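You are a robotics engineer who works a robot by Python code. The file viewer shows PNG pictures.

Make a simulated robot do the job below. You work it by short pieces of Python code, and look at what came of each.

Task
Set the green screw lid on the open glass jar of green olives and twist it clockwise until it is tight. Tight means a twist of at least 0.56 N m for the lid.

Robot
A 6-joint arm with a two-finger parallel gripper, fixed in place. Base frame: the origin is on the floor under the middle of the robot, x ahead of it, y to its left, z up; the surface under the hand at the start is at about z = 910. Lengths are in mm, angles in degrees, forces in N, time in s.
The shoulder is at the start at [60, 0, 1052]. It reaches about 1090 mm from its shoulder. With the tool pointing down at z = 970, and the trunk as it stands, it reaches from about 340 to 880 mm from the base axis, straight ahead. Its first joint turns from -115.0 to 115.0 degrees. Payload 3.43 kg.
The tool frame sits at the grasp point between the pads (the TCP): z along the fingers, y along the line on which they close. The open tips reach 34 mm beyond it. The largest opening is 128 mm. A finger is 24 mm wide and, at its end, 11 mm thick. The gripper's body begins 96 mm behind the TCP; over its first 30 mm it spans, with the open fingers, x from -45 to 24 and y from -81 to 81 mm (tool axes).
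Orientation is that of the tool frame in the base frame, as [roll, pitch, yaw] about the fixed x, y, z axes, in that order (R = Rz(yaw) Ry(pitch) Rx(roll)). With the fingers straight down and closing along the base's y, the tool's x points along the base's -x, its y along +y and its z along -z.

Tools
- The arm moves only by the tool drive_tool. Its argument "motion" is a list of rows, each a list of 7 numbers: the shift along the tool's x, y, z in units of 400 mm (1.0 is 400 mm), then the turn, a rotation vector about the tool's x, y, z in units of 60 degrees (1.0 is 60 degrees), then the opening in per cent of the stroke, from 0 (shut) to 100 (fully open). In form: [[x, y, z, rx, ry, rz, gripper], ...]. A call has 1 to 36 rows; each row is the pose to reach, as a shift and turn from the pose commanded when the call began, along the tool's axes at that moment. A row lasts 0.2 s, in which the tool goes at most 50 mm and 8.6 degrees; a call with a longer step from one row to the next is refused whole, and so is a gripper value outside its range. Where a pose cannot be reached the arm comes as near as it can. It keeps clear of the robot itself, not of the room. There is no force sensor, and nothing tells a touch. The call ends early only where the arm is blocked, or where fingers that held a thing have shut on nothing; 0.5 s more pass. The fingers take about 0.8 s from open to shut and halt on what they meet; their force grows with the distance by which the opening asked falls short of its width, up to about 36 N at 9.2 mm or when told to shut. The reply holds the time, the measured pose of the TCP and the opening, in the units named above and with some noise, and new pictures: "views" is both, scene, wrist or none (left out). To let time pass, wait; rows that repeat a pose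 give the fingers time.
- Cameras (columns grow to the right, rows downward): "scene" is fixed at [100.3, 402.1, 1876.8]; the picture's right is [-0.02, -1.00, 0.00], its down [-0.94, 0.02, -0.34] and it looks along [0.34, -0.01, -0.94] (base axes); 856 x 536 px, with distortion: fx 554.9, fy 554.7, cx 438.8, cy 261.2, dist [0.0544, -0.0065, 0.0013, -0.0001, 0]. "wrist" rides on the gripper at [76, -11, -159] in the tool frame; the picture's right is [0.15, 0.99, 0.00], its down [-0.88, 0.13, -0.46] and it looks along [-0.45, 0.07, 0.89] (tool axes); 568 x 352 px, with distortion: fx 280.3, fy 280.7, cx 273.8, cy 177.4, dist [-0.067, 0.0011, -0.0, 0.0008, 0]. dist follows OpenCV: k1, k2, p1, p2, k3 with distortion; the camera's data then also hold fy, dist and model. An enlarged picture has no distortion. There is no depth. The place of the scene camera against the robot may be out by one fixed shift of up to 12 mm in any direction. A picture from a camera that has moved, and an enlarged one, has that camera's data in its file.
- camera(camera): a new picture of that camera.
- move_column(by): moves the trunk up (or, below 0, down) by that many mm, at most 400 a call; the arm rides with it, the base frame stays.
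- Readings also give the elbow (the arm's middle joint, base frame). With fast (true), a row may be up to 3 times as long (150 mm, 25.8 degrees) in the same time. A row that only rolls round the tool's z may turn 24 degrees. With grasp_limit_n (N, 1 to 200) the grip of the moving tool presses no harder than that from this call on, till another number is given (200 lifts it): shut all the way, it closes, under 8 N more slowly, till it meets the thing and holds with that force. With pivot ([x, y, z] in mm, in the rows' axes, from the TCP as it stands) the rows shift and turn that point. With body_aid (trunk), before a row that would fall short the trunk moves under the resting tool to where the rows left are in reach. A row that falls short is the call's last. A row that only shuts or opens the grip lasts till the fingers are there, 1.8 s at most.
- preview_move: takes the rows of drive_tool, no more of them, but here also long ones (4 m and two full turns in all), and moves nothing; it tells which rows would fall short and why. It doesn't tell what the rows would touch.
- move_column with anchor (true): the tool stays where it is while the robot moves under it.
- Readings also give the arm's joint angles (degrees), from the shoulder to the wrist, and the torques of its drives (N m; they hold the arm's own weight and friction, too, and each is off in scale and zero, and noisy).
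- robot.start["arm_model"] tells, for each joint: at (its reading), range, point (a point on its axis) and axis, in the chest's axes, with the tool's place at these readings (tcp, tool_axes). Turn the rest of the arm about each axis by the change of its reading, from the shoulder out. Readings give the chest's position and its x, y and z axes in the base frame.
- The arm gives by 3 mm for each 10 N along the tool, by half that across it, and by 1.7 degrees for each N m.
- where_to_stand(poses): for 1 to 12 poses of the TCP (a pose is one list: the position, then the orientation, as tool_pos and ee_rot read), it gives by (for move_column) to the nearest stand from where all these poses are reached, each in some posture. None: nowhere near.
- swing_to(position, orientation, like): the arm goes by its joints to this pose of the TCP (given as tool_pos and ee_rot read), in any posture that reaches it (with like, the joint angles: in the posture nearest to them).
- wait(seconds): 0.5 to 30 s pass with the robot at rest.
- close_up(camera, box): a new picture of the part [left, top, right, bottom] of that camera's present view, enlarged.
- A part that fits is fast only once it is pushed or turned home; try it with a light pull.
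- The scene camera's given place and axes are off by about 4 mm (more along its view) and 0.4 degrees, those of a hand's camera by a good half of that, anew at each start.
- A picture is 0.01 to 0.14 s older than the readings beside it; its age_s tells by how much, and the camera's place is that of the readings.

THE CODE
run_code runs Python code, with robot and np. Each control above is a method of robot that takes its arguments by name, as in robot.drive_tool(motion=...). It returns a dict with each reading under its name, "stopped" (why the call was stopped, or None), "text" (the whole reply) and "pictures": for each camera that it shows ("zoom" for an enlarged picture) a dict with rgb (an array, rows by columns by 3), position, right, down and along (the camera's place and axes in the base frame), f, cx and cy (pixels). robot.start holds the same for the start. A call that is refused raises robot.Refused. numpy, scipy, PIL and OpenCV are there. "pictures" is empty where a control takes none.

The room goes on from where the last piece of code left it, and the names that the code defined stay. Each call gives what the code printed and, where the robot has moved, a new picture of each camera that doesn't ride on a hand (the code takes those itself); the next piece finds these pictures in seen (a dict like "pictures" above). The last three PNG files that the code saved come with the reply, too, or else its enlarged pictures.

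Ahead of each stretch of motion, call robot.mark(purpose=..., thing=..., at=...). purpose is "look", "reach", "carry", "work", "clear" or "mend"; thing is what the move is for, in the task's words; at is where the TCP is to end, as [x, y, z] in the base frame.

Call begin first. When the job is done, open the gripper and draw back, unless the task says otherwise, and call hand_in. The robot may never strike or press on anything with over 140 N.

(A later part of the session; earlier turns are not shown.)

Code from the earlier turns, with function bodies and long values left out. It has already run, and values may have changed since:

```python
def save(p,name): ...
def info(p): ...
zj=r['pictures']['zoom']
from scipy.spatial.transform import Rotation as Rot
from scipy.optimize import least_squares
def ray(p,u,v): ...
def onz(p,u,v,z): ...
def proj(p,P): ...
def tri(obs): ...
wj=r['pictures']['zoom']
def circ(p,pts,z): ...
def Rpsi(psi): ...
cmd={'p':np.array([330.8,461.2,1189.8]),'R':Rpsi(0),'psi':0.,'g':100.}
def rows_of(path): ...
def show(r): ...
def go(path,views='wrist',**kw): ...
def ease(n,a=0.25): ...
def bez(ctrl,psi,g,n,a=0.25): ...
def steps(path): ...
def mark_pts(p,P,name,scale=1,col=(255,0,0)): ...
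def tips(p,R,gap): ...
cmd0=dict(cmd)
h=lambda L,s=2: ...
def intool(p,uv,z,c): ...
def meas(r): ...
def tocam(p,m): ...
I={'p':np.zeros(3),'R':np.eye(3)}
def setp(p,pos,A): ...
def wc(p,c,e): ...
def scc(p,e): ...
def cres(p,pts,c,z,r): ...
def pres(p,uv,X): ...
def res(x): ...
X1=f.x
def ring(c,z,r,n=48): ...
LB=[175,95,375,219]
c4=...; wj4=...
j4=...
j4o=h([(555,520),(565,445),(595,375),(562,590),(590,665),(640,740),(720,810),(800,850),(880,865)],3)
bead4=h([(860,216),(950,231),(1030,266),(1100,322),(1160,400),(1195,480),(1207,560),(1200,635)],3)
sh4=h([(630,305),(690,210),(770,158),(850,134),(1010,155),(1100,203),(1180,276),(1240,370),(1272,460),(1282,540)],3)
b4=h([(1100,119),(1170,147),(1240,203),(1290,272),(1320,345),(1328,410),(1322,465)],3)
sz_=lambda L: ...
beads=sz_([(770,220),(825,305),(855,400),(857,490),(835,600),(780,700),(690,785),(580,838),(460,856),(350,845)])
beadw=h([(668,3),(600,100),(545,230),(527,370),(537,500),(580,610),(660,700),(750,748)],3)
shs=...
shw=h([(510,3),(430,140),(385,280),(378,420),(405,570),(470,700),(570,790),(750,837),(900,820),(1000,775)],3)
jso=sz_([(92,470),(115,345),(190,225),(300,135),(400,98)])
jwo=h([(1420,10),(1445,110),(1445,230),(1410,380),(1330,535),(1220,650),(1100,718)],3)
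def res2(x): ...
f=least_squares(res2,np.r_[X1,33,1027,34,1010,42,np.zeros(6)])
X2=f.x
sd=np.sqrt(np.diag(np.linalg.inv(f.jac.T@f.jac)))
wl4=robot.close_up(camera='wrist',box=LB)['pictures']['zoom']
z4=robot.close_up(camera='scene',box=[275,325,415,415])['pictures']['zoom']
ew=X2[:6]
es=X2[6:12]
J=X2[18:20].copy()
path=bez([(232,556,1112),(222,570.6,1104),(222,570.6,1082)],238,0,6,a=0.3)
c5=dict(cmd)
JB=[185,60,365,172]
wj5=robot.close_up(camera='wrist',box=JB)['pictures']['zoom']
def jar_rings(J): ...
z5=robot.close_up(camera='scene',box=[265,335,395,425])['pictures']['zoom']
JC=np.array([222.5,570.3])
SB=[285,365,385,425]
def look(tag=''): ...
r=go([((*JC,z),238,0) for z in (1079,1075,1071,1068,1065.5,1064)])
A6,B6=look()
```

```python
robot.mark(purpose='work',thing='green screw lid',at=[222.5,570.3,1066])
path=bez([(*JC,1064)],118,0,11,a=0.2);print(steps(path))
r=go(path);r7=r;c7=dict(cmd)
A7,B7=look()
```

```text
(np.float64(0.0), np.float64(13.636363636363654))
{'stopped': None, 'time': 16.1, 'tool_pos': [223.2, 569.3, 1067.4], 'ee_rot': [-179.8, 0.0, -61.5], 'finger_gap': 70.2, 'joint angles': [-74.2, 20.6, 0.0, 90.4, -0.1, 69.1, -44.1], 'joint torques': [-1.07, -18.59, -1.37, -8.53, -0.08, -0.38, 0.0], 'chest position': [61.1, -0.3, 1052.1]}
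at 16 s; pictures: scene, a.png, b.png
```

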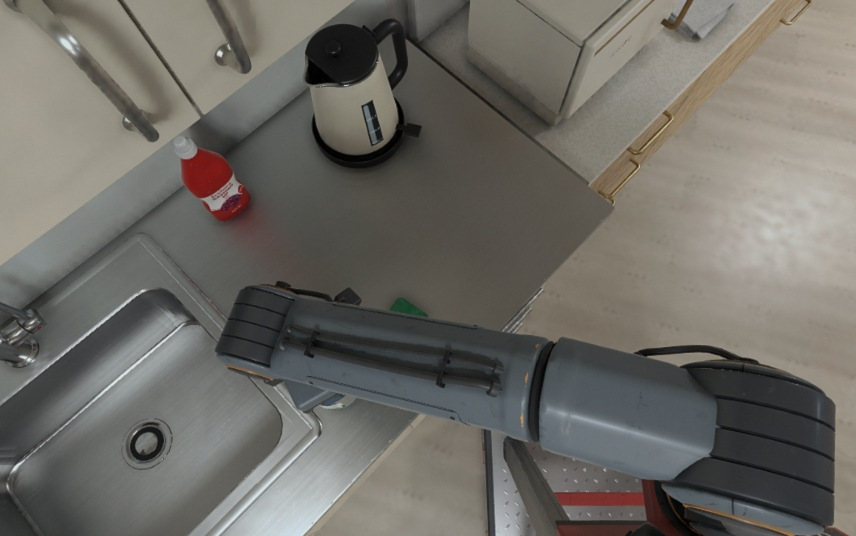

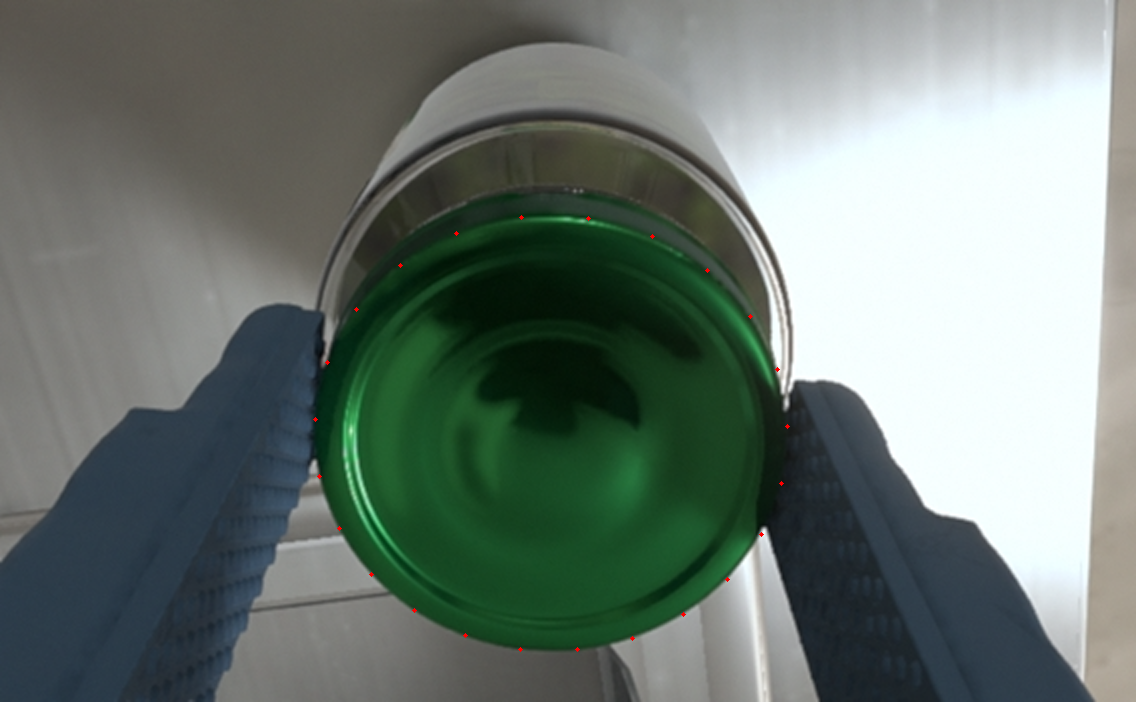

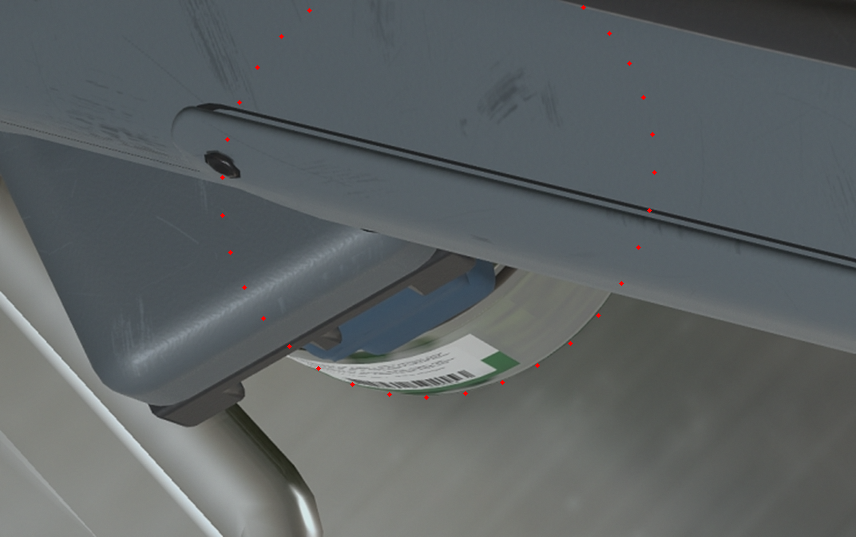

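```python
path=bez([(*JC,1057),(*JC,1056)],-2,0,17,a=0.15);print(steps(path))
r=go(path);r8=r;c8=dict(cmd)
A8,B8=look()
```

```text
(np.float64(0.844176682558782), np.float64(8.304498269896207))
{'stopped': None, 'time': 19.8, 'tool_pos': [221.2, 570.9, 1067.0], 'ee_rot': [179.9, -0.2, 178.3], 'finger_gap': 70.2, 'joint angles': [-74.1, 20.7, 0.0, 90.4, 0.2, 68.9, 75.7], 'joint torques': [0.67, -9.83, -1.28, -2.7, -0.51, -1.04, 0.09], 'chest position': [59.7, -0.1, 1051.3]}
at 20 s; pictures: scene, a.png, b.png
```

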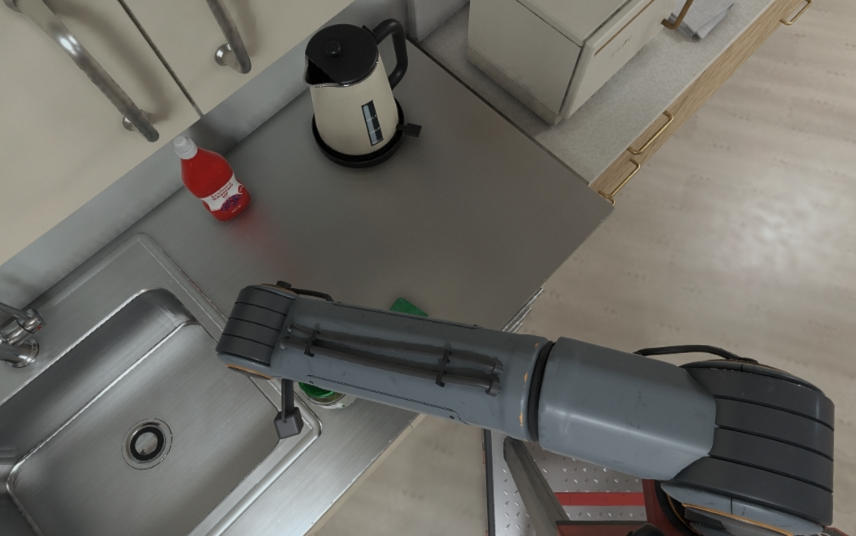

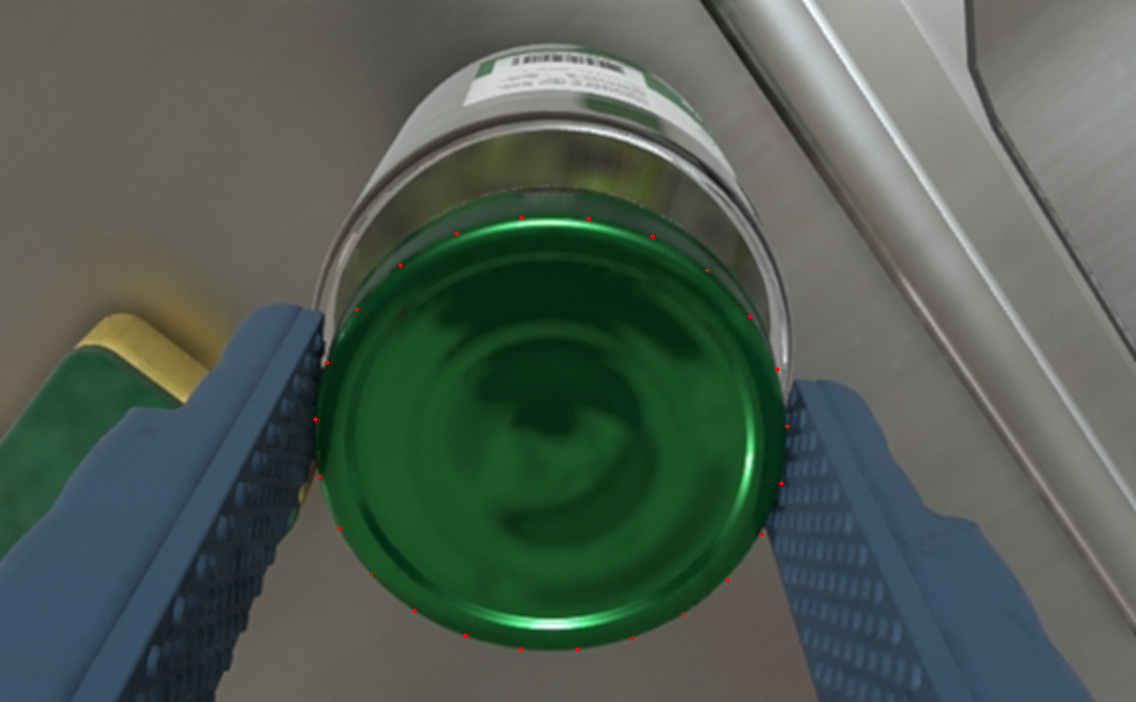

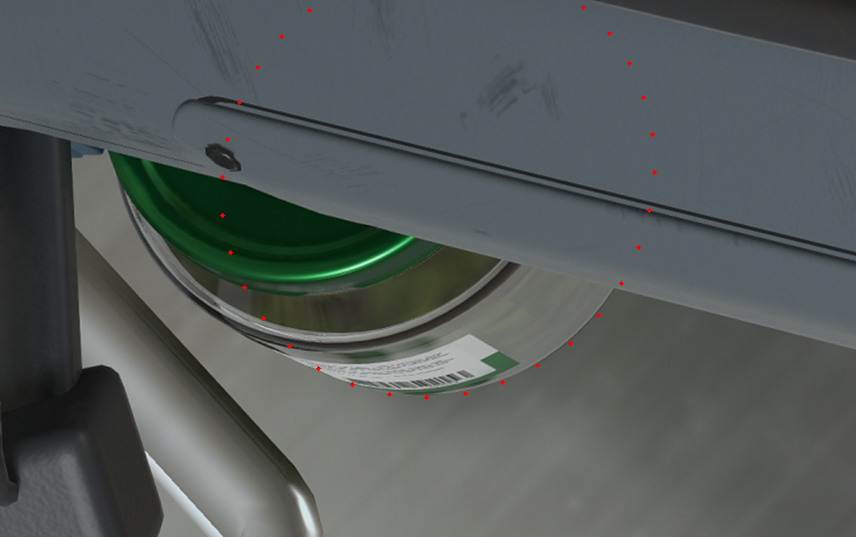

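```python
for k in range(5):
    a=cmd['psi'];z=cmd['p'][2]
    r=go([((*JC,z-.25),a-8,0),((*JC,z-.5),a-16,0)],views='none')
    if r['stopped'] or abs(r['joint torques'][6])>0.22: break
A9,B9=look()
```

```text
{'stopped': None, 'time': 20.7, 'tool_pos': [221.5, 571.2, 1066.9], 'ee_rot': [179.8, -0.2, 162.8], 'finger_gap': 70.2, 'joint angles': [-74.1, 20.7, 0.0, 90.4, 0.1, 68.8, 91.3], 'joint torques': [-0.58, -10.36, -1.33, -1.95, 0.13, -0.42, 0.37], 'chest position': [59.8, 0.0, 1051.3]}
at 21 s; pictures: scene, a.png, b.png
```

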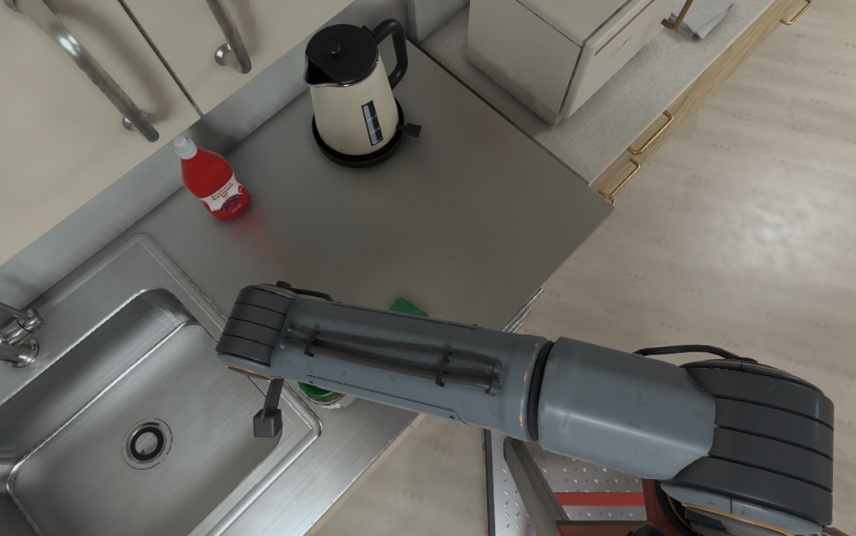

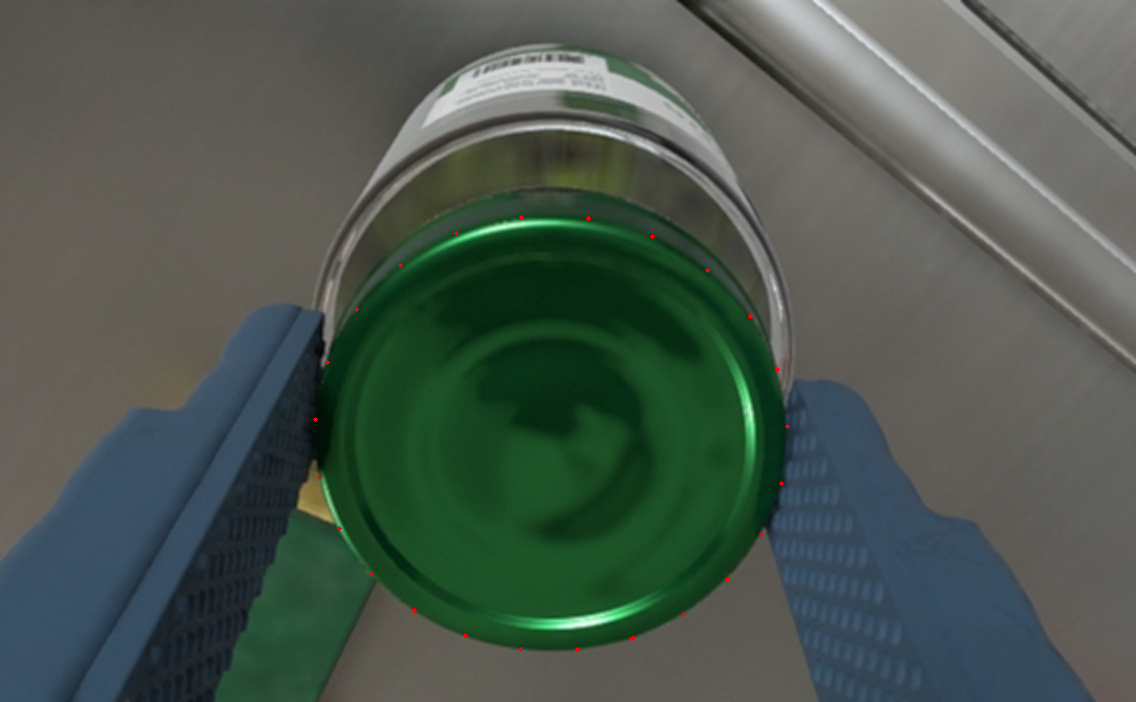

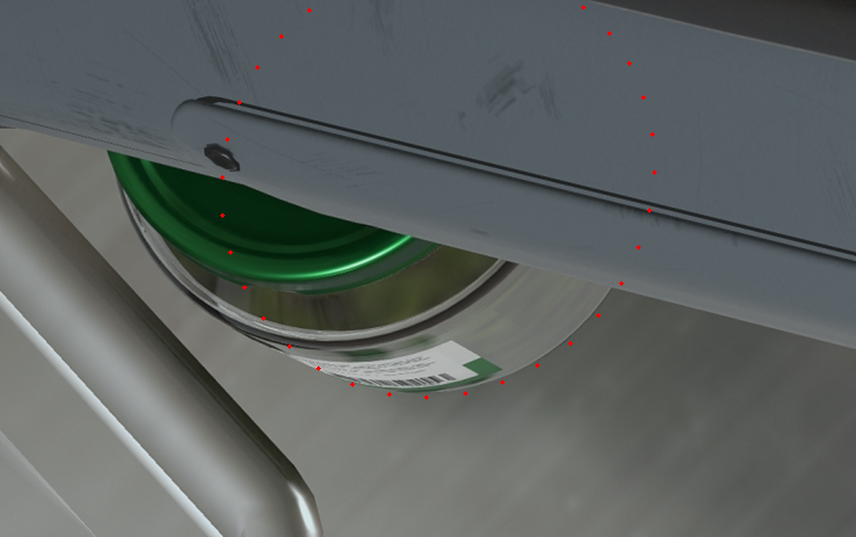

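```python
def force(r):
    t=r['joint torques'];return round((t[1]+24.7)/.593,1),round((t[3]+11.9)/.406,1)
a=cmd['psi']
r=go([((*JC,z),a,0) for z in (1053,1050,1047,1044.5,1043)],views='none');print(force(r))
A10,B10=look()
```

```text
{'stopped': None, 'time': 22.1, 'tool_pos': [222.0, 570.5, 1064.9], 'ee_rot': [179.3, -0.1, 162.5], 'finger_gap': 70.4, 'joint angles': [-74.1, 20.5, 0.0, 91.1, 0.1, 67.7, 91.5], 'joint torques': [-0.54, 3.64, -1.32, 6.85, -0.12, -0.58, 0.3], 'chest position': [59.2, -0.3, 1052.6]}
(47.8, 46.2)
at 22 s; pictures: scene, a.png, b.png
```

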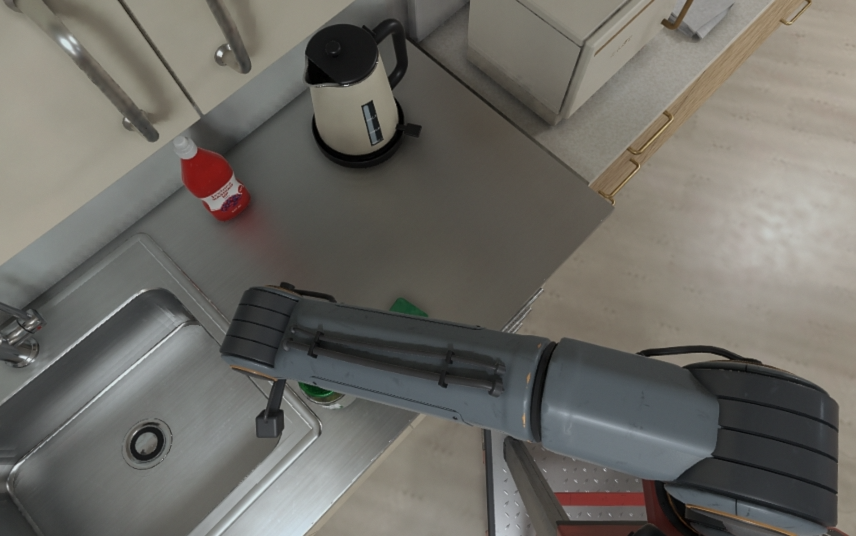

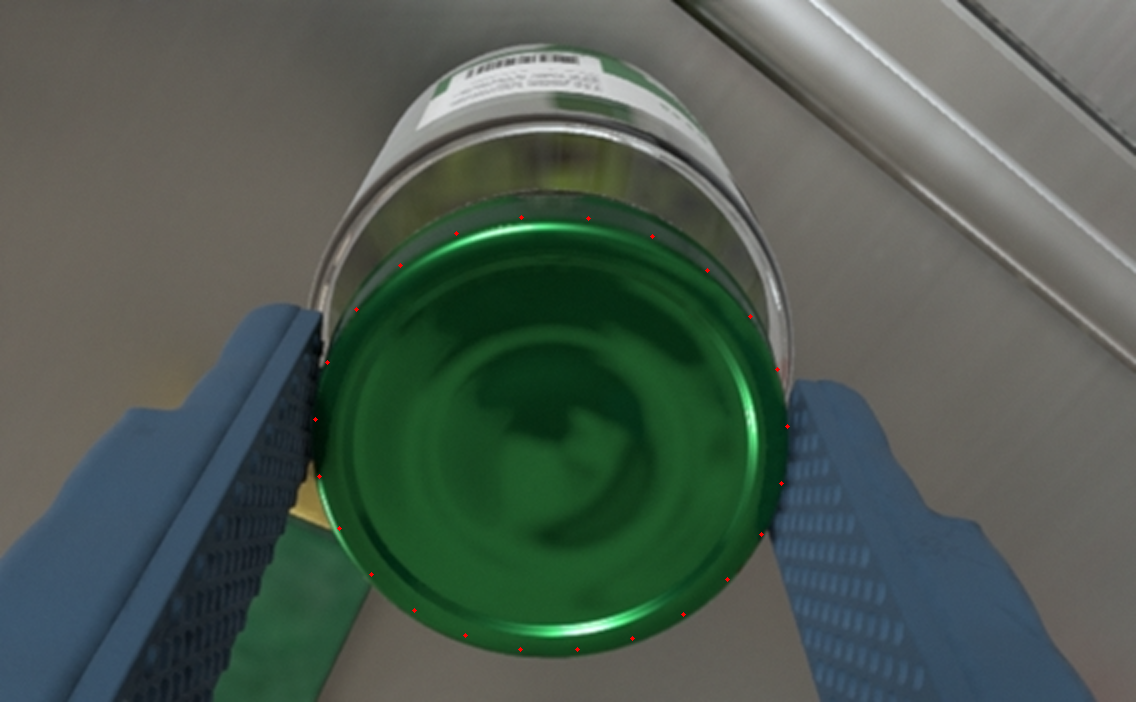

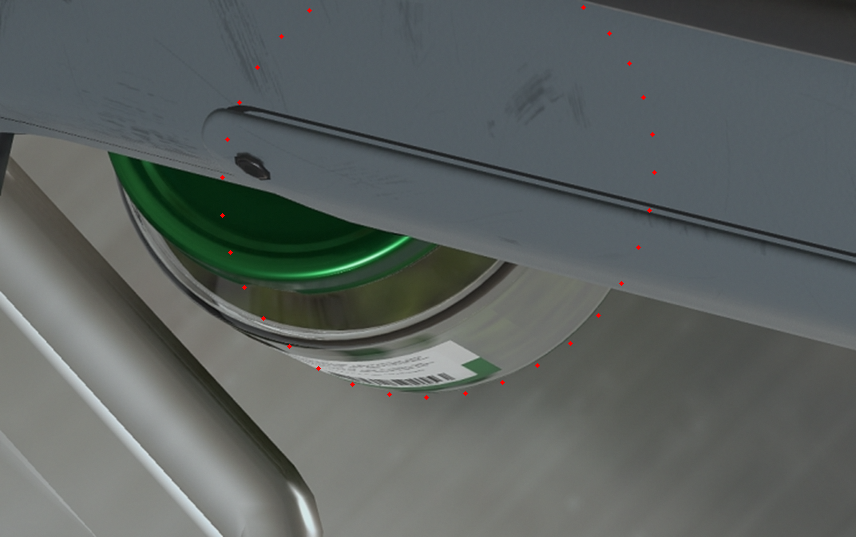

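```python
a=cmd['psi']
r=go([((*JC,1042.3),a-4,0),((*JC,1041.5),a-8,0)],views='none');print(force(r))
A11,B11=look()
```

```text
{'stopped': None, 'time': 22.9, 'tool_pos': [222.5, 570.9, 1060.8], 'ee_rot': [179.6, -0.1, 154.8], 'finger_gap': 70.3, 'joint angles': [-74.1, 20.8, 0.0, 91.1, 0.0, 67.7, 99.2], 'joint torques': [-0.31, -0.16, -1.41, 5.03, 0.3, -0.51, 0.45], 'chest position': [59.4, -0.1, 1052.5]}
(41.4, 41.7)
at 23 s; pictures: scene, a.png, b.png
```

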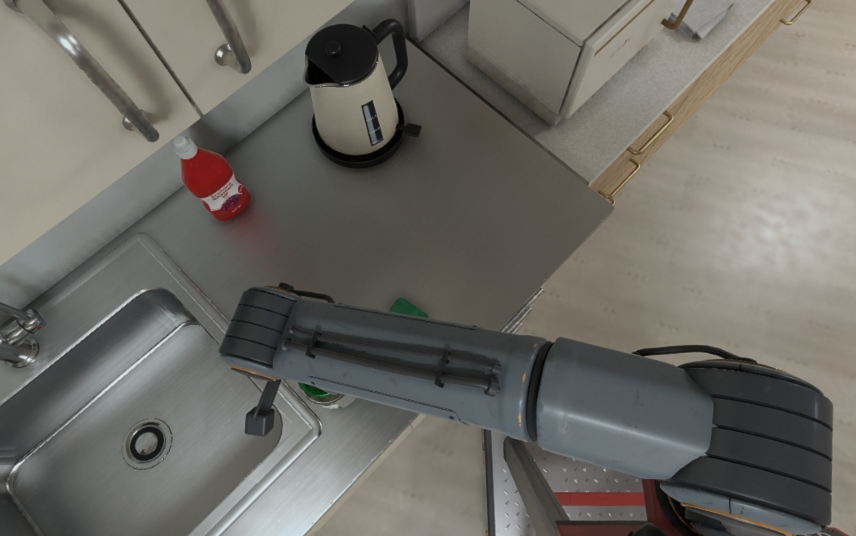

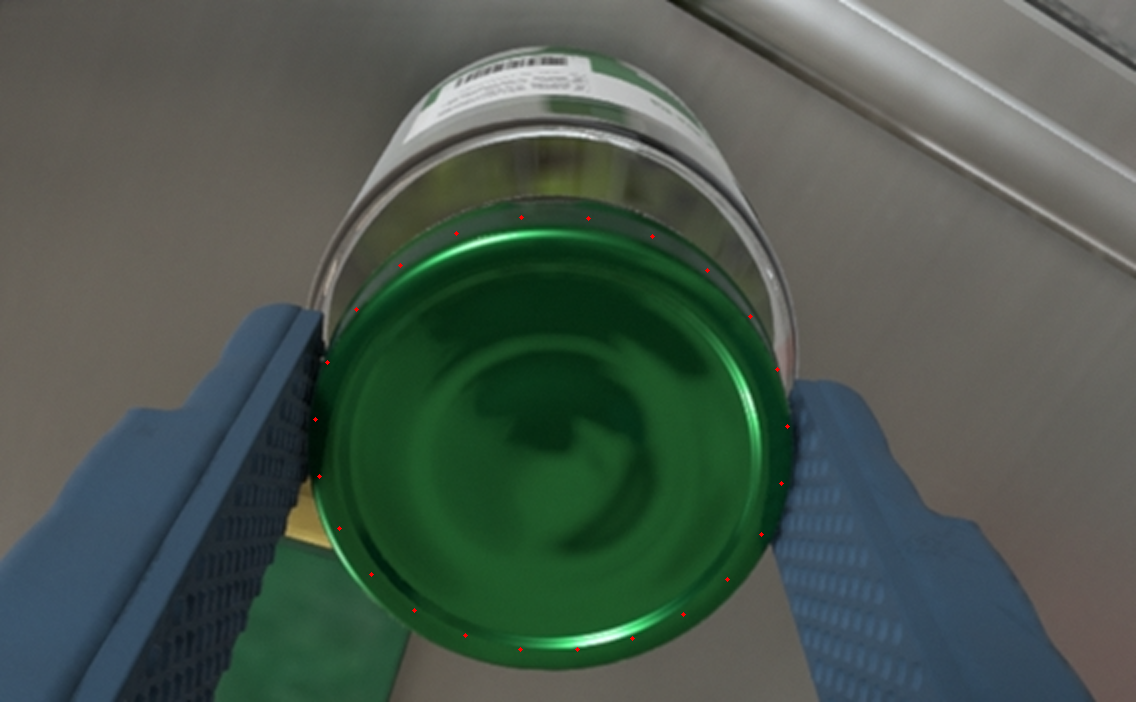

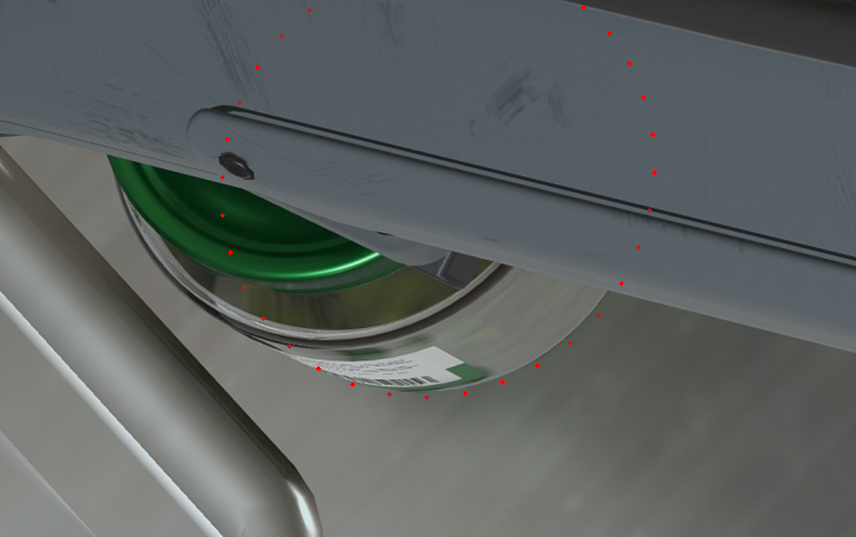

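```python
def jar_ang(p,uv,c=None):
    c=J if c is None else c
    o,d=ray(scc(p,es),*uv);e=o[:2]-c;A=d[:2]@d[:2];B=e@d[:2];C=e@e-42.4**2
    t=(-B-np.sqrt(B*B-A*C))/A;X=o+t*d;return round(np.degrees(np.arctan2(*(X[:2]-c)[::-1])),1),round(X[2],1)
print([jar_ang(B6,uv) for uv in [(477,331),(470,334),(452,341),(434,346)]])
robot.mark(purpose='reach',thing='green screw lid',at=[222.5,570.6,1082])
a=cmd['psi'];JD=np.array([222.5,570.7])
path=[((*JC,1048),a,0),((*JC,1056),a+.3,0),((*JC,1061.5),a+.6,0),((*JC,1061.5),a+.6,66)]
zs_=[1065,1072,1080,1087,1091,1092,1092,1092,1091,1090,1089,1088,1087,1086]
gs=[66,66,66,66,66,60,53,46,39,39,39,39,39,39]
da=np.cumsum([3,7,8.5,8.5,8.5,8.5,8.5,8.5,8.5,8.5,8.5,8.5,7,3])
path+=[((*JD,z),a+.6+d,g) for z,d,g in zip(zs_,da,gs)]
print(steps(path),path[-1])
r=go(path);print(force(r));r12=r
A12,B12=look()
```

```text
[(np.float64(-150.2), np.float64(986.1)), (np.float64(-151.9), np.float64(986.9)), (np.float64(-156.1), np.float64(988.9)), (np.float64(-160.1), np.float64(991.5))]
(np.float64(8.0), np.float64(8.5)) ((np.float64(222.5), np.float64(570.7), 1086), np.float64(79.6), 39)
{'stopped': None, 'time': 27.1, 'tool_pos': [221.5, 570.5, 1085.4], 'ee_rot': [179.9, 0.1, -100.5], 'finger_gap': 50.1, 'joint angles': [-74.1, 19.9, 0.0, 88.8, 0.2, 71.2, -5.4], 'joint torques': [-1.12, -23.65, -1.49, -11.96, -0.19, -0.06, 0.07], 'chest position': [60.2, -0.1, 1053.3]}
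(1.8, -0.1)
at 27 s; pictures: scene, a.png, b.png
```

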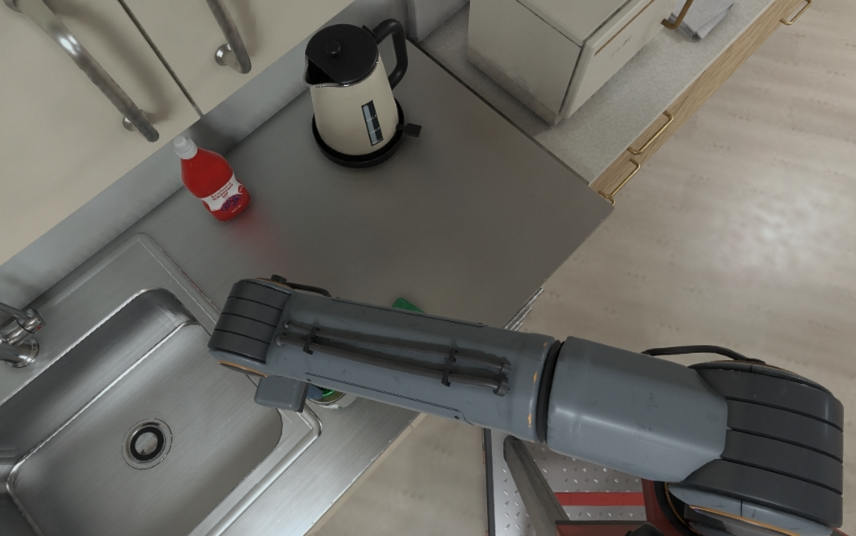

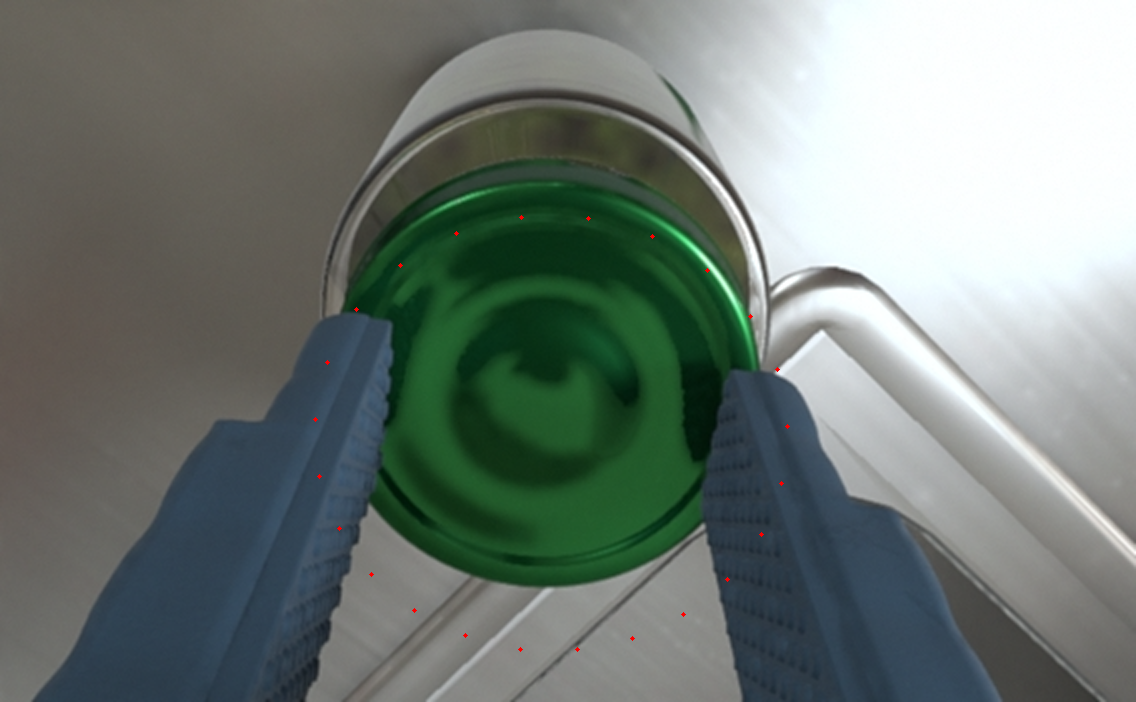

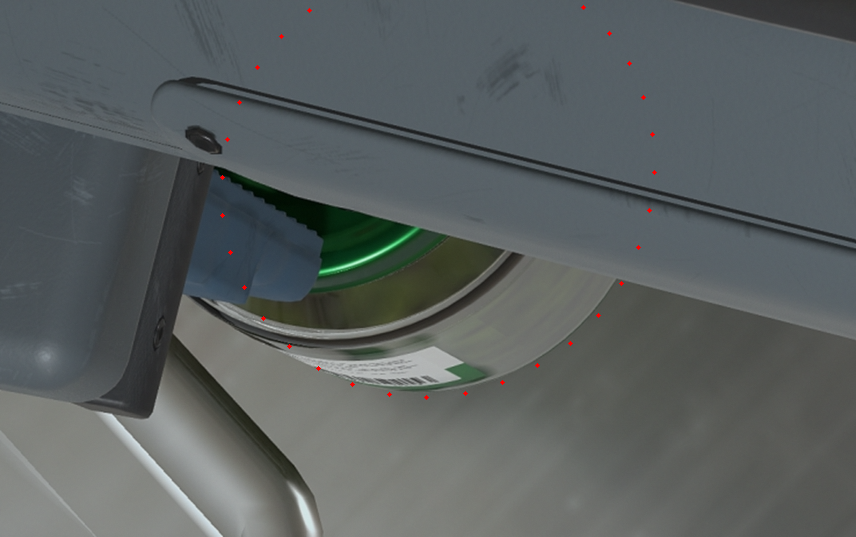

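```python
robot.mark(purpose='work',thing='green screw lid',at=[223,570.7,1081])
a=cmd['psi'];JD=np.array([223.0,570.8])
r=go([((*JD,z),a,39) for z in (1083,1079,1073,1067,1061,1056,1052,1050)],views='none');print(force(r))
A13,B13=look()
```

```text
{'stopped': None, 'time': 28.9, 'tool_pos': [223.8, 570.9, 1079.1], 'ee_rot': [180.0, 0.6, -100.7], 'finger_gap': 50.2, 'joint angles': [-74.0, 20.2, 0.0, 89.4, 0.1, 69.9, -5.4], 'joint torques': [-1.07, 15.83, -1.28, 13.96, 0.14, -1.76, 0.01], 'chest position': [59.6, -0.2, 1053.0]}
(68.3, 63.7)
at 29 s; pictures: scene, a.png, b.png
```

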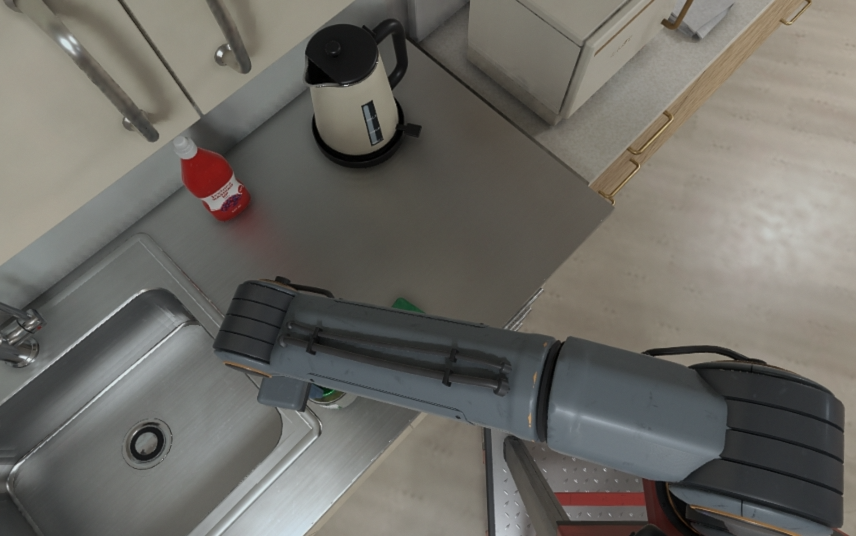

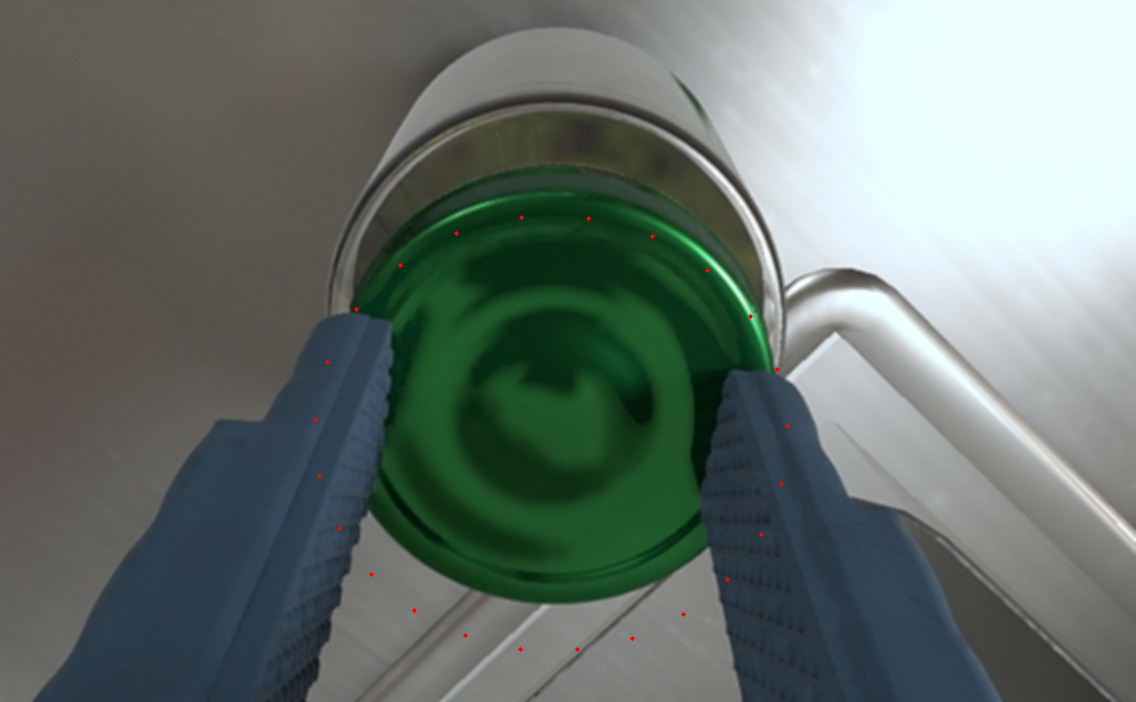

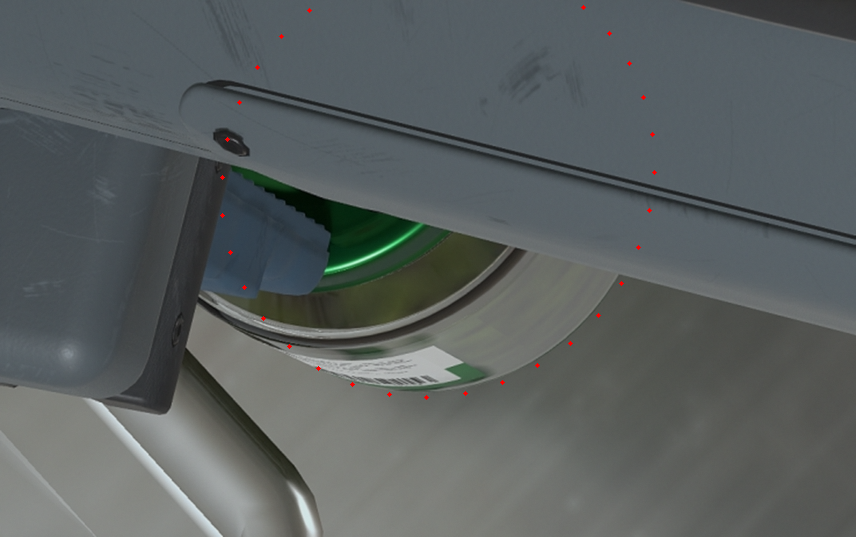

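```python
a=cmd['psi']
r=go([((*JD,1048),a-1,39),((*JD,1047),a-3,39),((*JD,1047),a-5,39)],views='none');print(force(r))
A14,B14=look()
```

```text
{'stopped': 'stopped in row 3: the arm was blocked; the commanded pose is now the measured one', 'time': 29.8, 'tool_pos': [224.3, 571.3, 1079.2], 'ee_rot': [-179.9, 0.4, -101.1], 'finger_gap': 50.1, 'joint angles': [-74.0, 20.1, 0.0, 89.2, 0.0, 70.3, -4.9], 'joint torques': [-2.18, -20.25, -1.21, -9.37, 0.32, -0.39, 0.17], 'chest position': [61.1, 0.0, 1051.0]}
(7.5, 6.2)
at 30 s; pictures: scene, a.png, b.png
```

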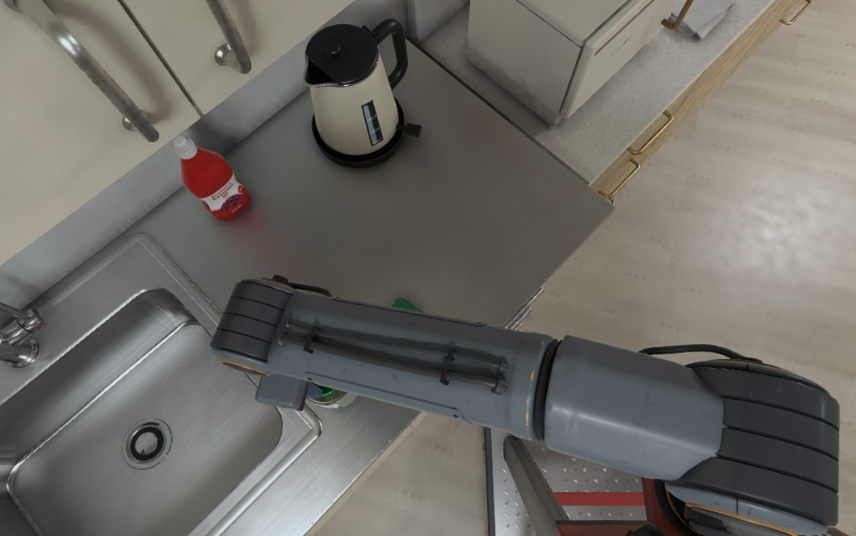

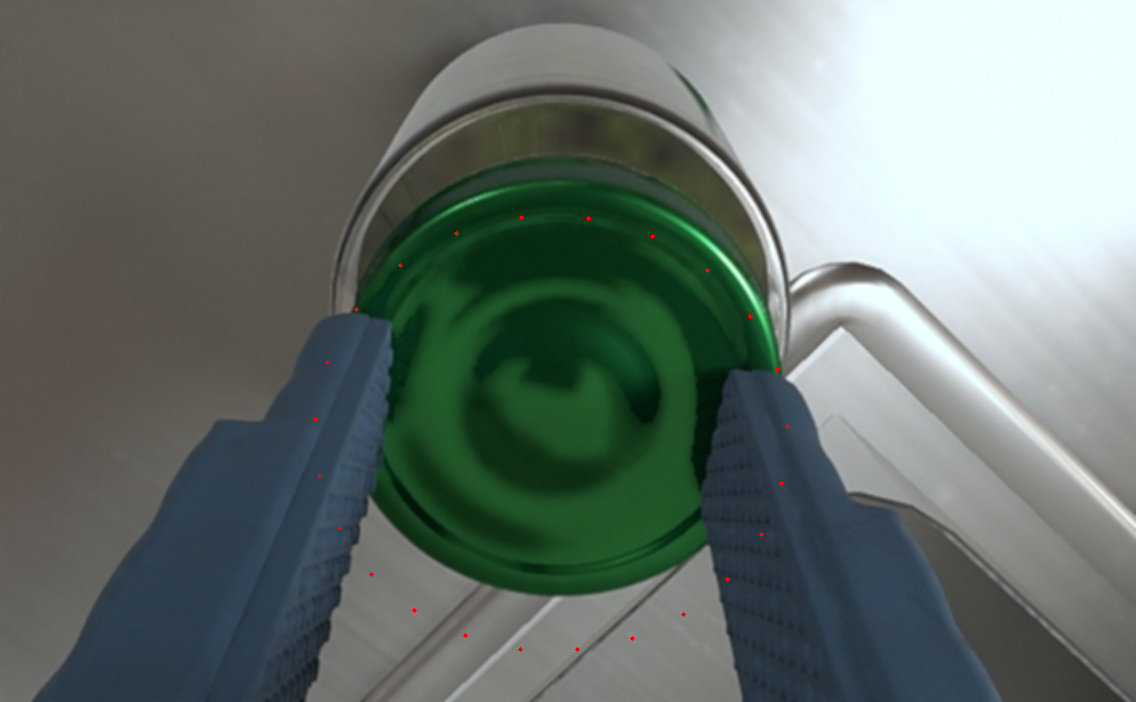

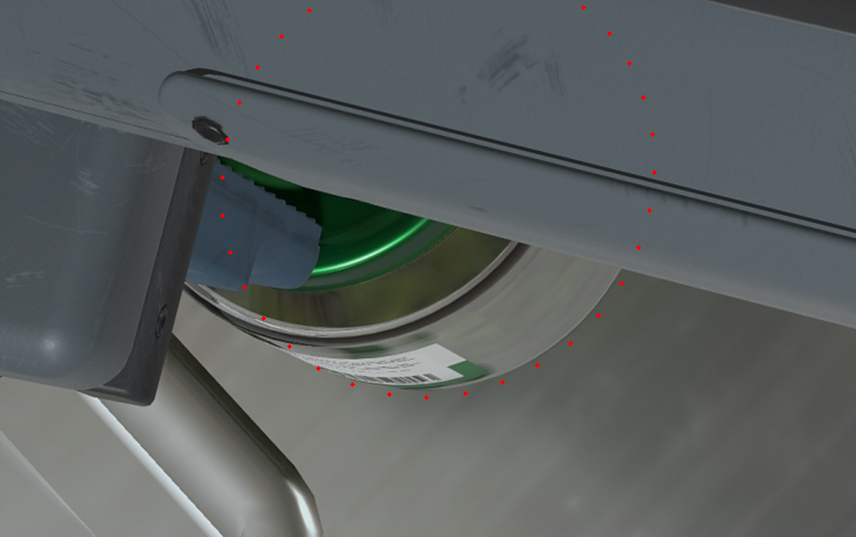

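```python
print(r['text'])
cmd.update(p=np.array(r['tool_pos'])+[0,0,1.0],psi=78.9,R=Rpsi(78.9),g=39)
p0=cmd['p'].copy();a=cmd['psi']
path=[(p0-[0,0,d],a-t,39) for d,t in [(5,0),(11,0),(17,0),(22,0),(24,1),(24,3.5),(24,6)]]
rows=rows_of(path)
for i,row in enumerate(rows): row[4]=0.4/60*min(1,(i+1)/4)
r=robot.drive_tool(motion=rows,views='none');show(r);print(force(r))
if not r['stopped']: cmd.update(p=path[-1][0],psi=path[-1][1],R=Rpsi(path[-1][1]))
A15,B15=look()
```

```text
time: 29.8
tool_pos: [224.3, 571.3, 1079.2]
ee_rot: [-179.9, 0.4, -101.1]
finger_gap: 50.1
joint angles: [-74.0, 20.1, 0.0, 89.2, 0.0, 70.3, -4.9]
joint torques: [-2.18, -20.25, -1.21, -9.37, 0.32, -0.39, 0.17]
elbow: [108.2, 175.8, 1429.3]
joints allow a turn about the tool's z of: [170.0, -160.0]
trunk travel left (down, up): [-567.0, 223.0]
chest position: [61.1, 0.0, 1051.0]
chest axes: [[1.0, 0.0, 0.0], [0.0, 1.0, 0.0], [0.0, 0.0, 1.0]]
stopped in row 3: the arm was blocked; the commanded pose is now the measured one
{'stopped': None, 'time': 31.5, 'tool_pos': [224.2, 571.2, 1078.7], 'ee_rot': [-180.0, 0.7, -106.0], 'finger_gap': 50.1, 'joint angles': [-74.0, 20.3, 0.0, 89.3, 0.0, 69.8, 0.0], 'joint torques': [-0.74, 11.56, -1.38, 12.31, 0.25, -0.45, 0.58], 'chest position': [59.6, -2.1, 1052.4]}
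(61.1, 59.6)
at 31 s; pictures: scene, a.png, b.png
```

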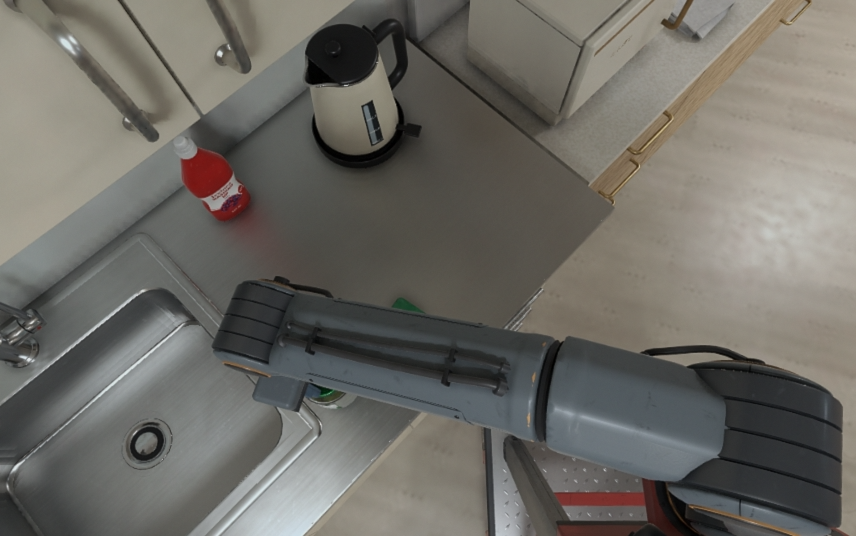

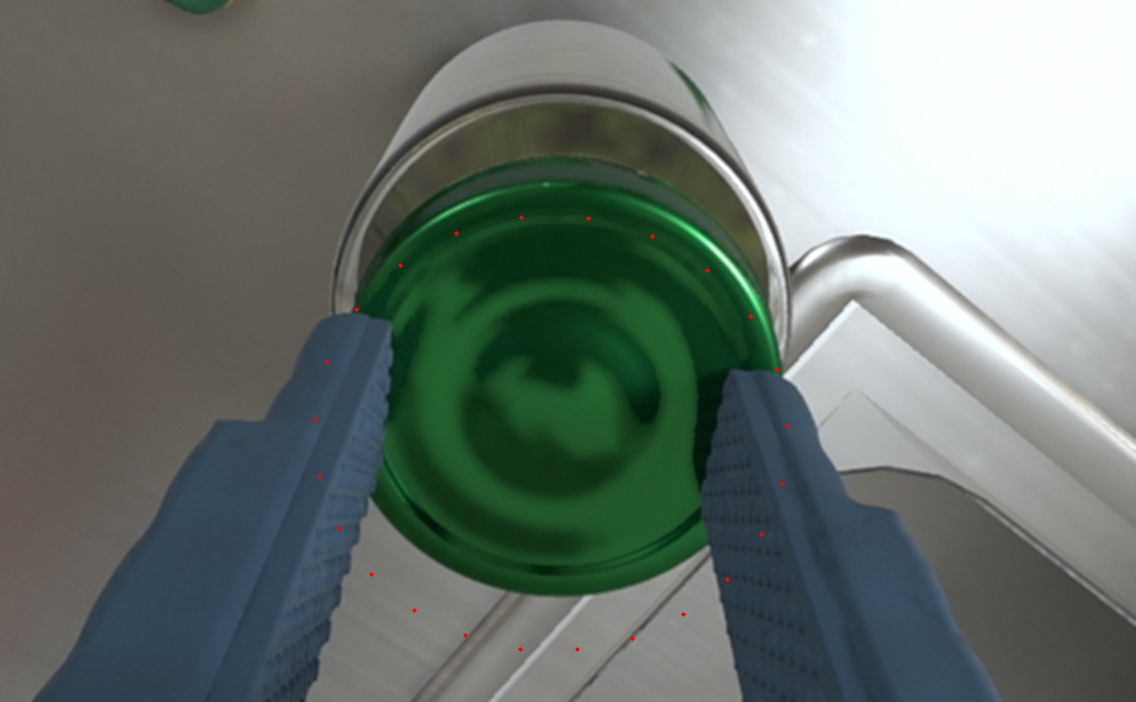

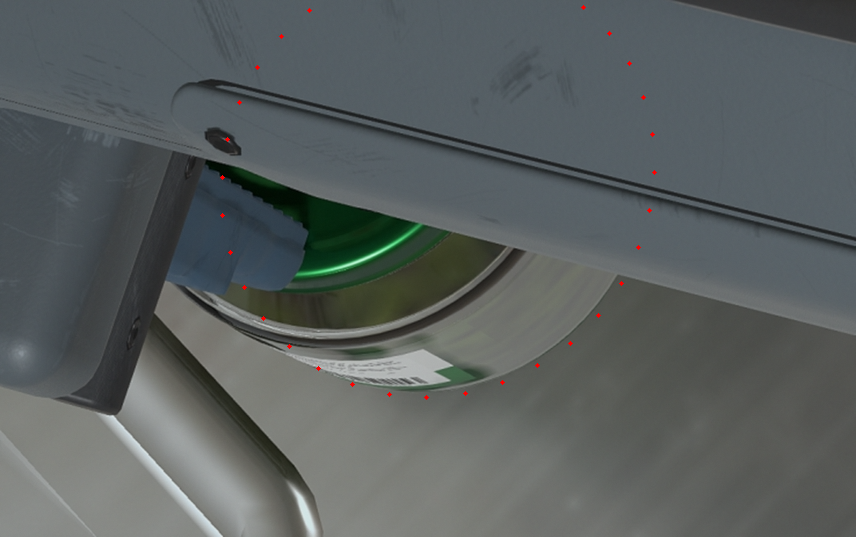

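```python
print(jar_ang(B15,(423,349)))
p0=cmd['p'].copy();a=cmd['psi']
r=go([(p0-[0,0,1.5],a-2,39),(p0-[0,0,2],a-5,39)],views='none');print(force(r))
A16,B16=look()
```

```text
(np.float64(-162.6), np.float64(992.5))
{'stopped': None, 'time': 32.2, 'tool_pos': [223.9, 571.7, 1078.7], 'ee_rot': [180.0, 0.5, -110.9], 'finger_gap': 50.1, 'joint angles': [-74.1, 20.4, 0.0, 89.1, -0.1, 70.0, 5.0], 'joint torques': [-0.82, 12.31, -1.2, 11.93, 0.33, -1.34, 0.67], 'chest position': [59.6, -2.2, 1052.4]}
(62.4, 58.7)
at 32 s; pictures: scene, a.png, b.png
```

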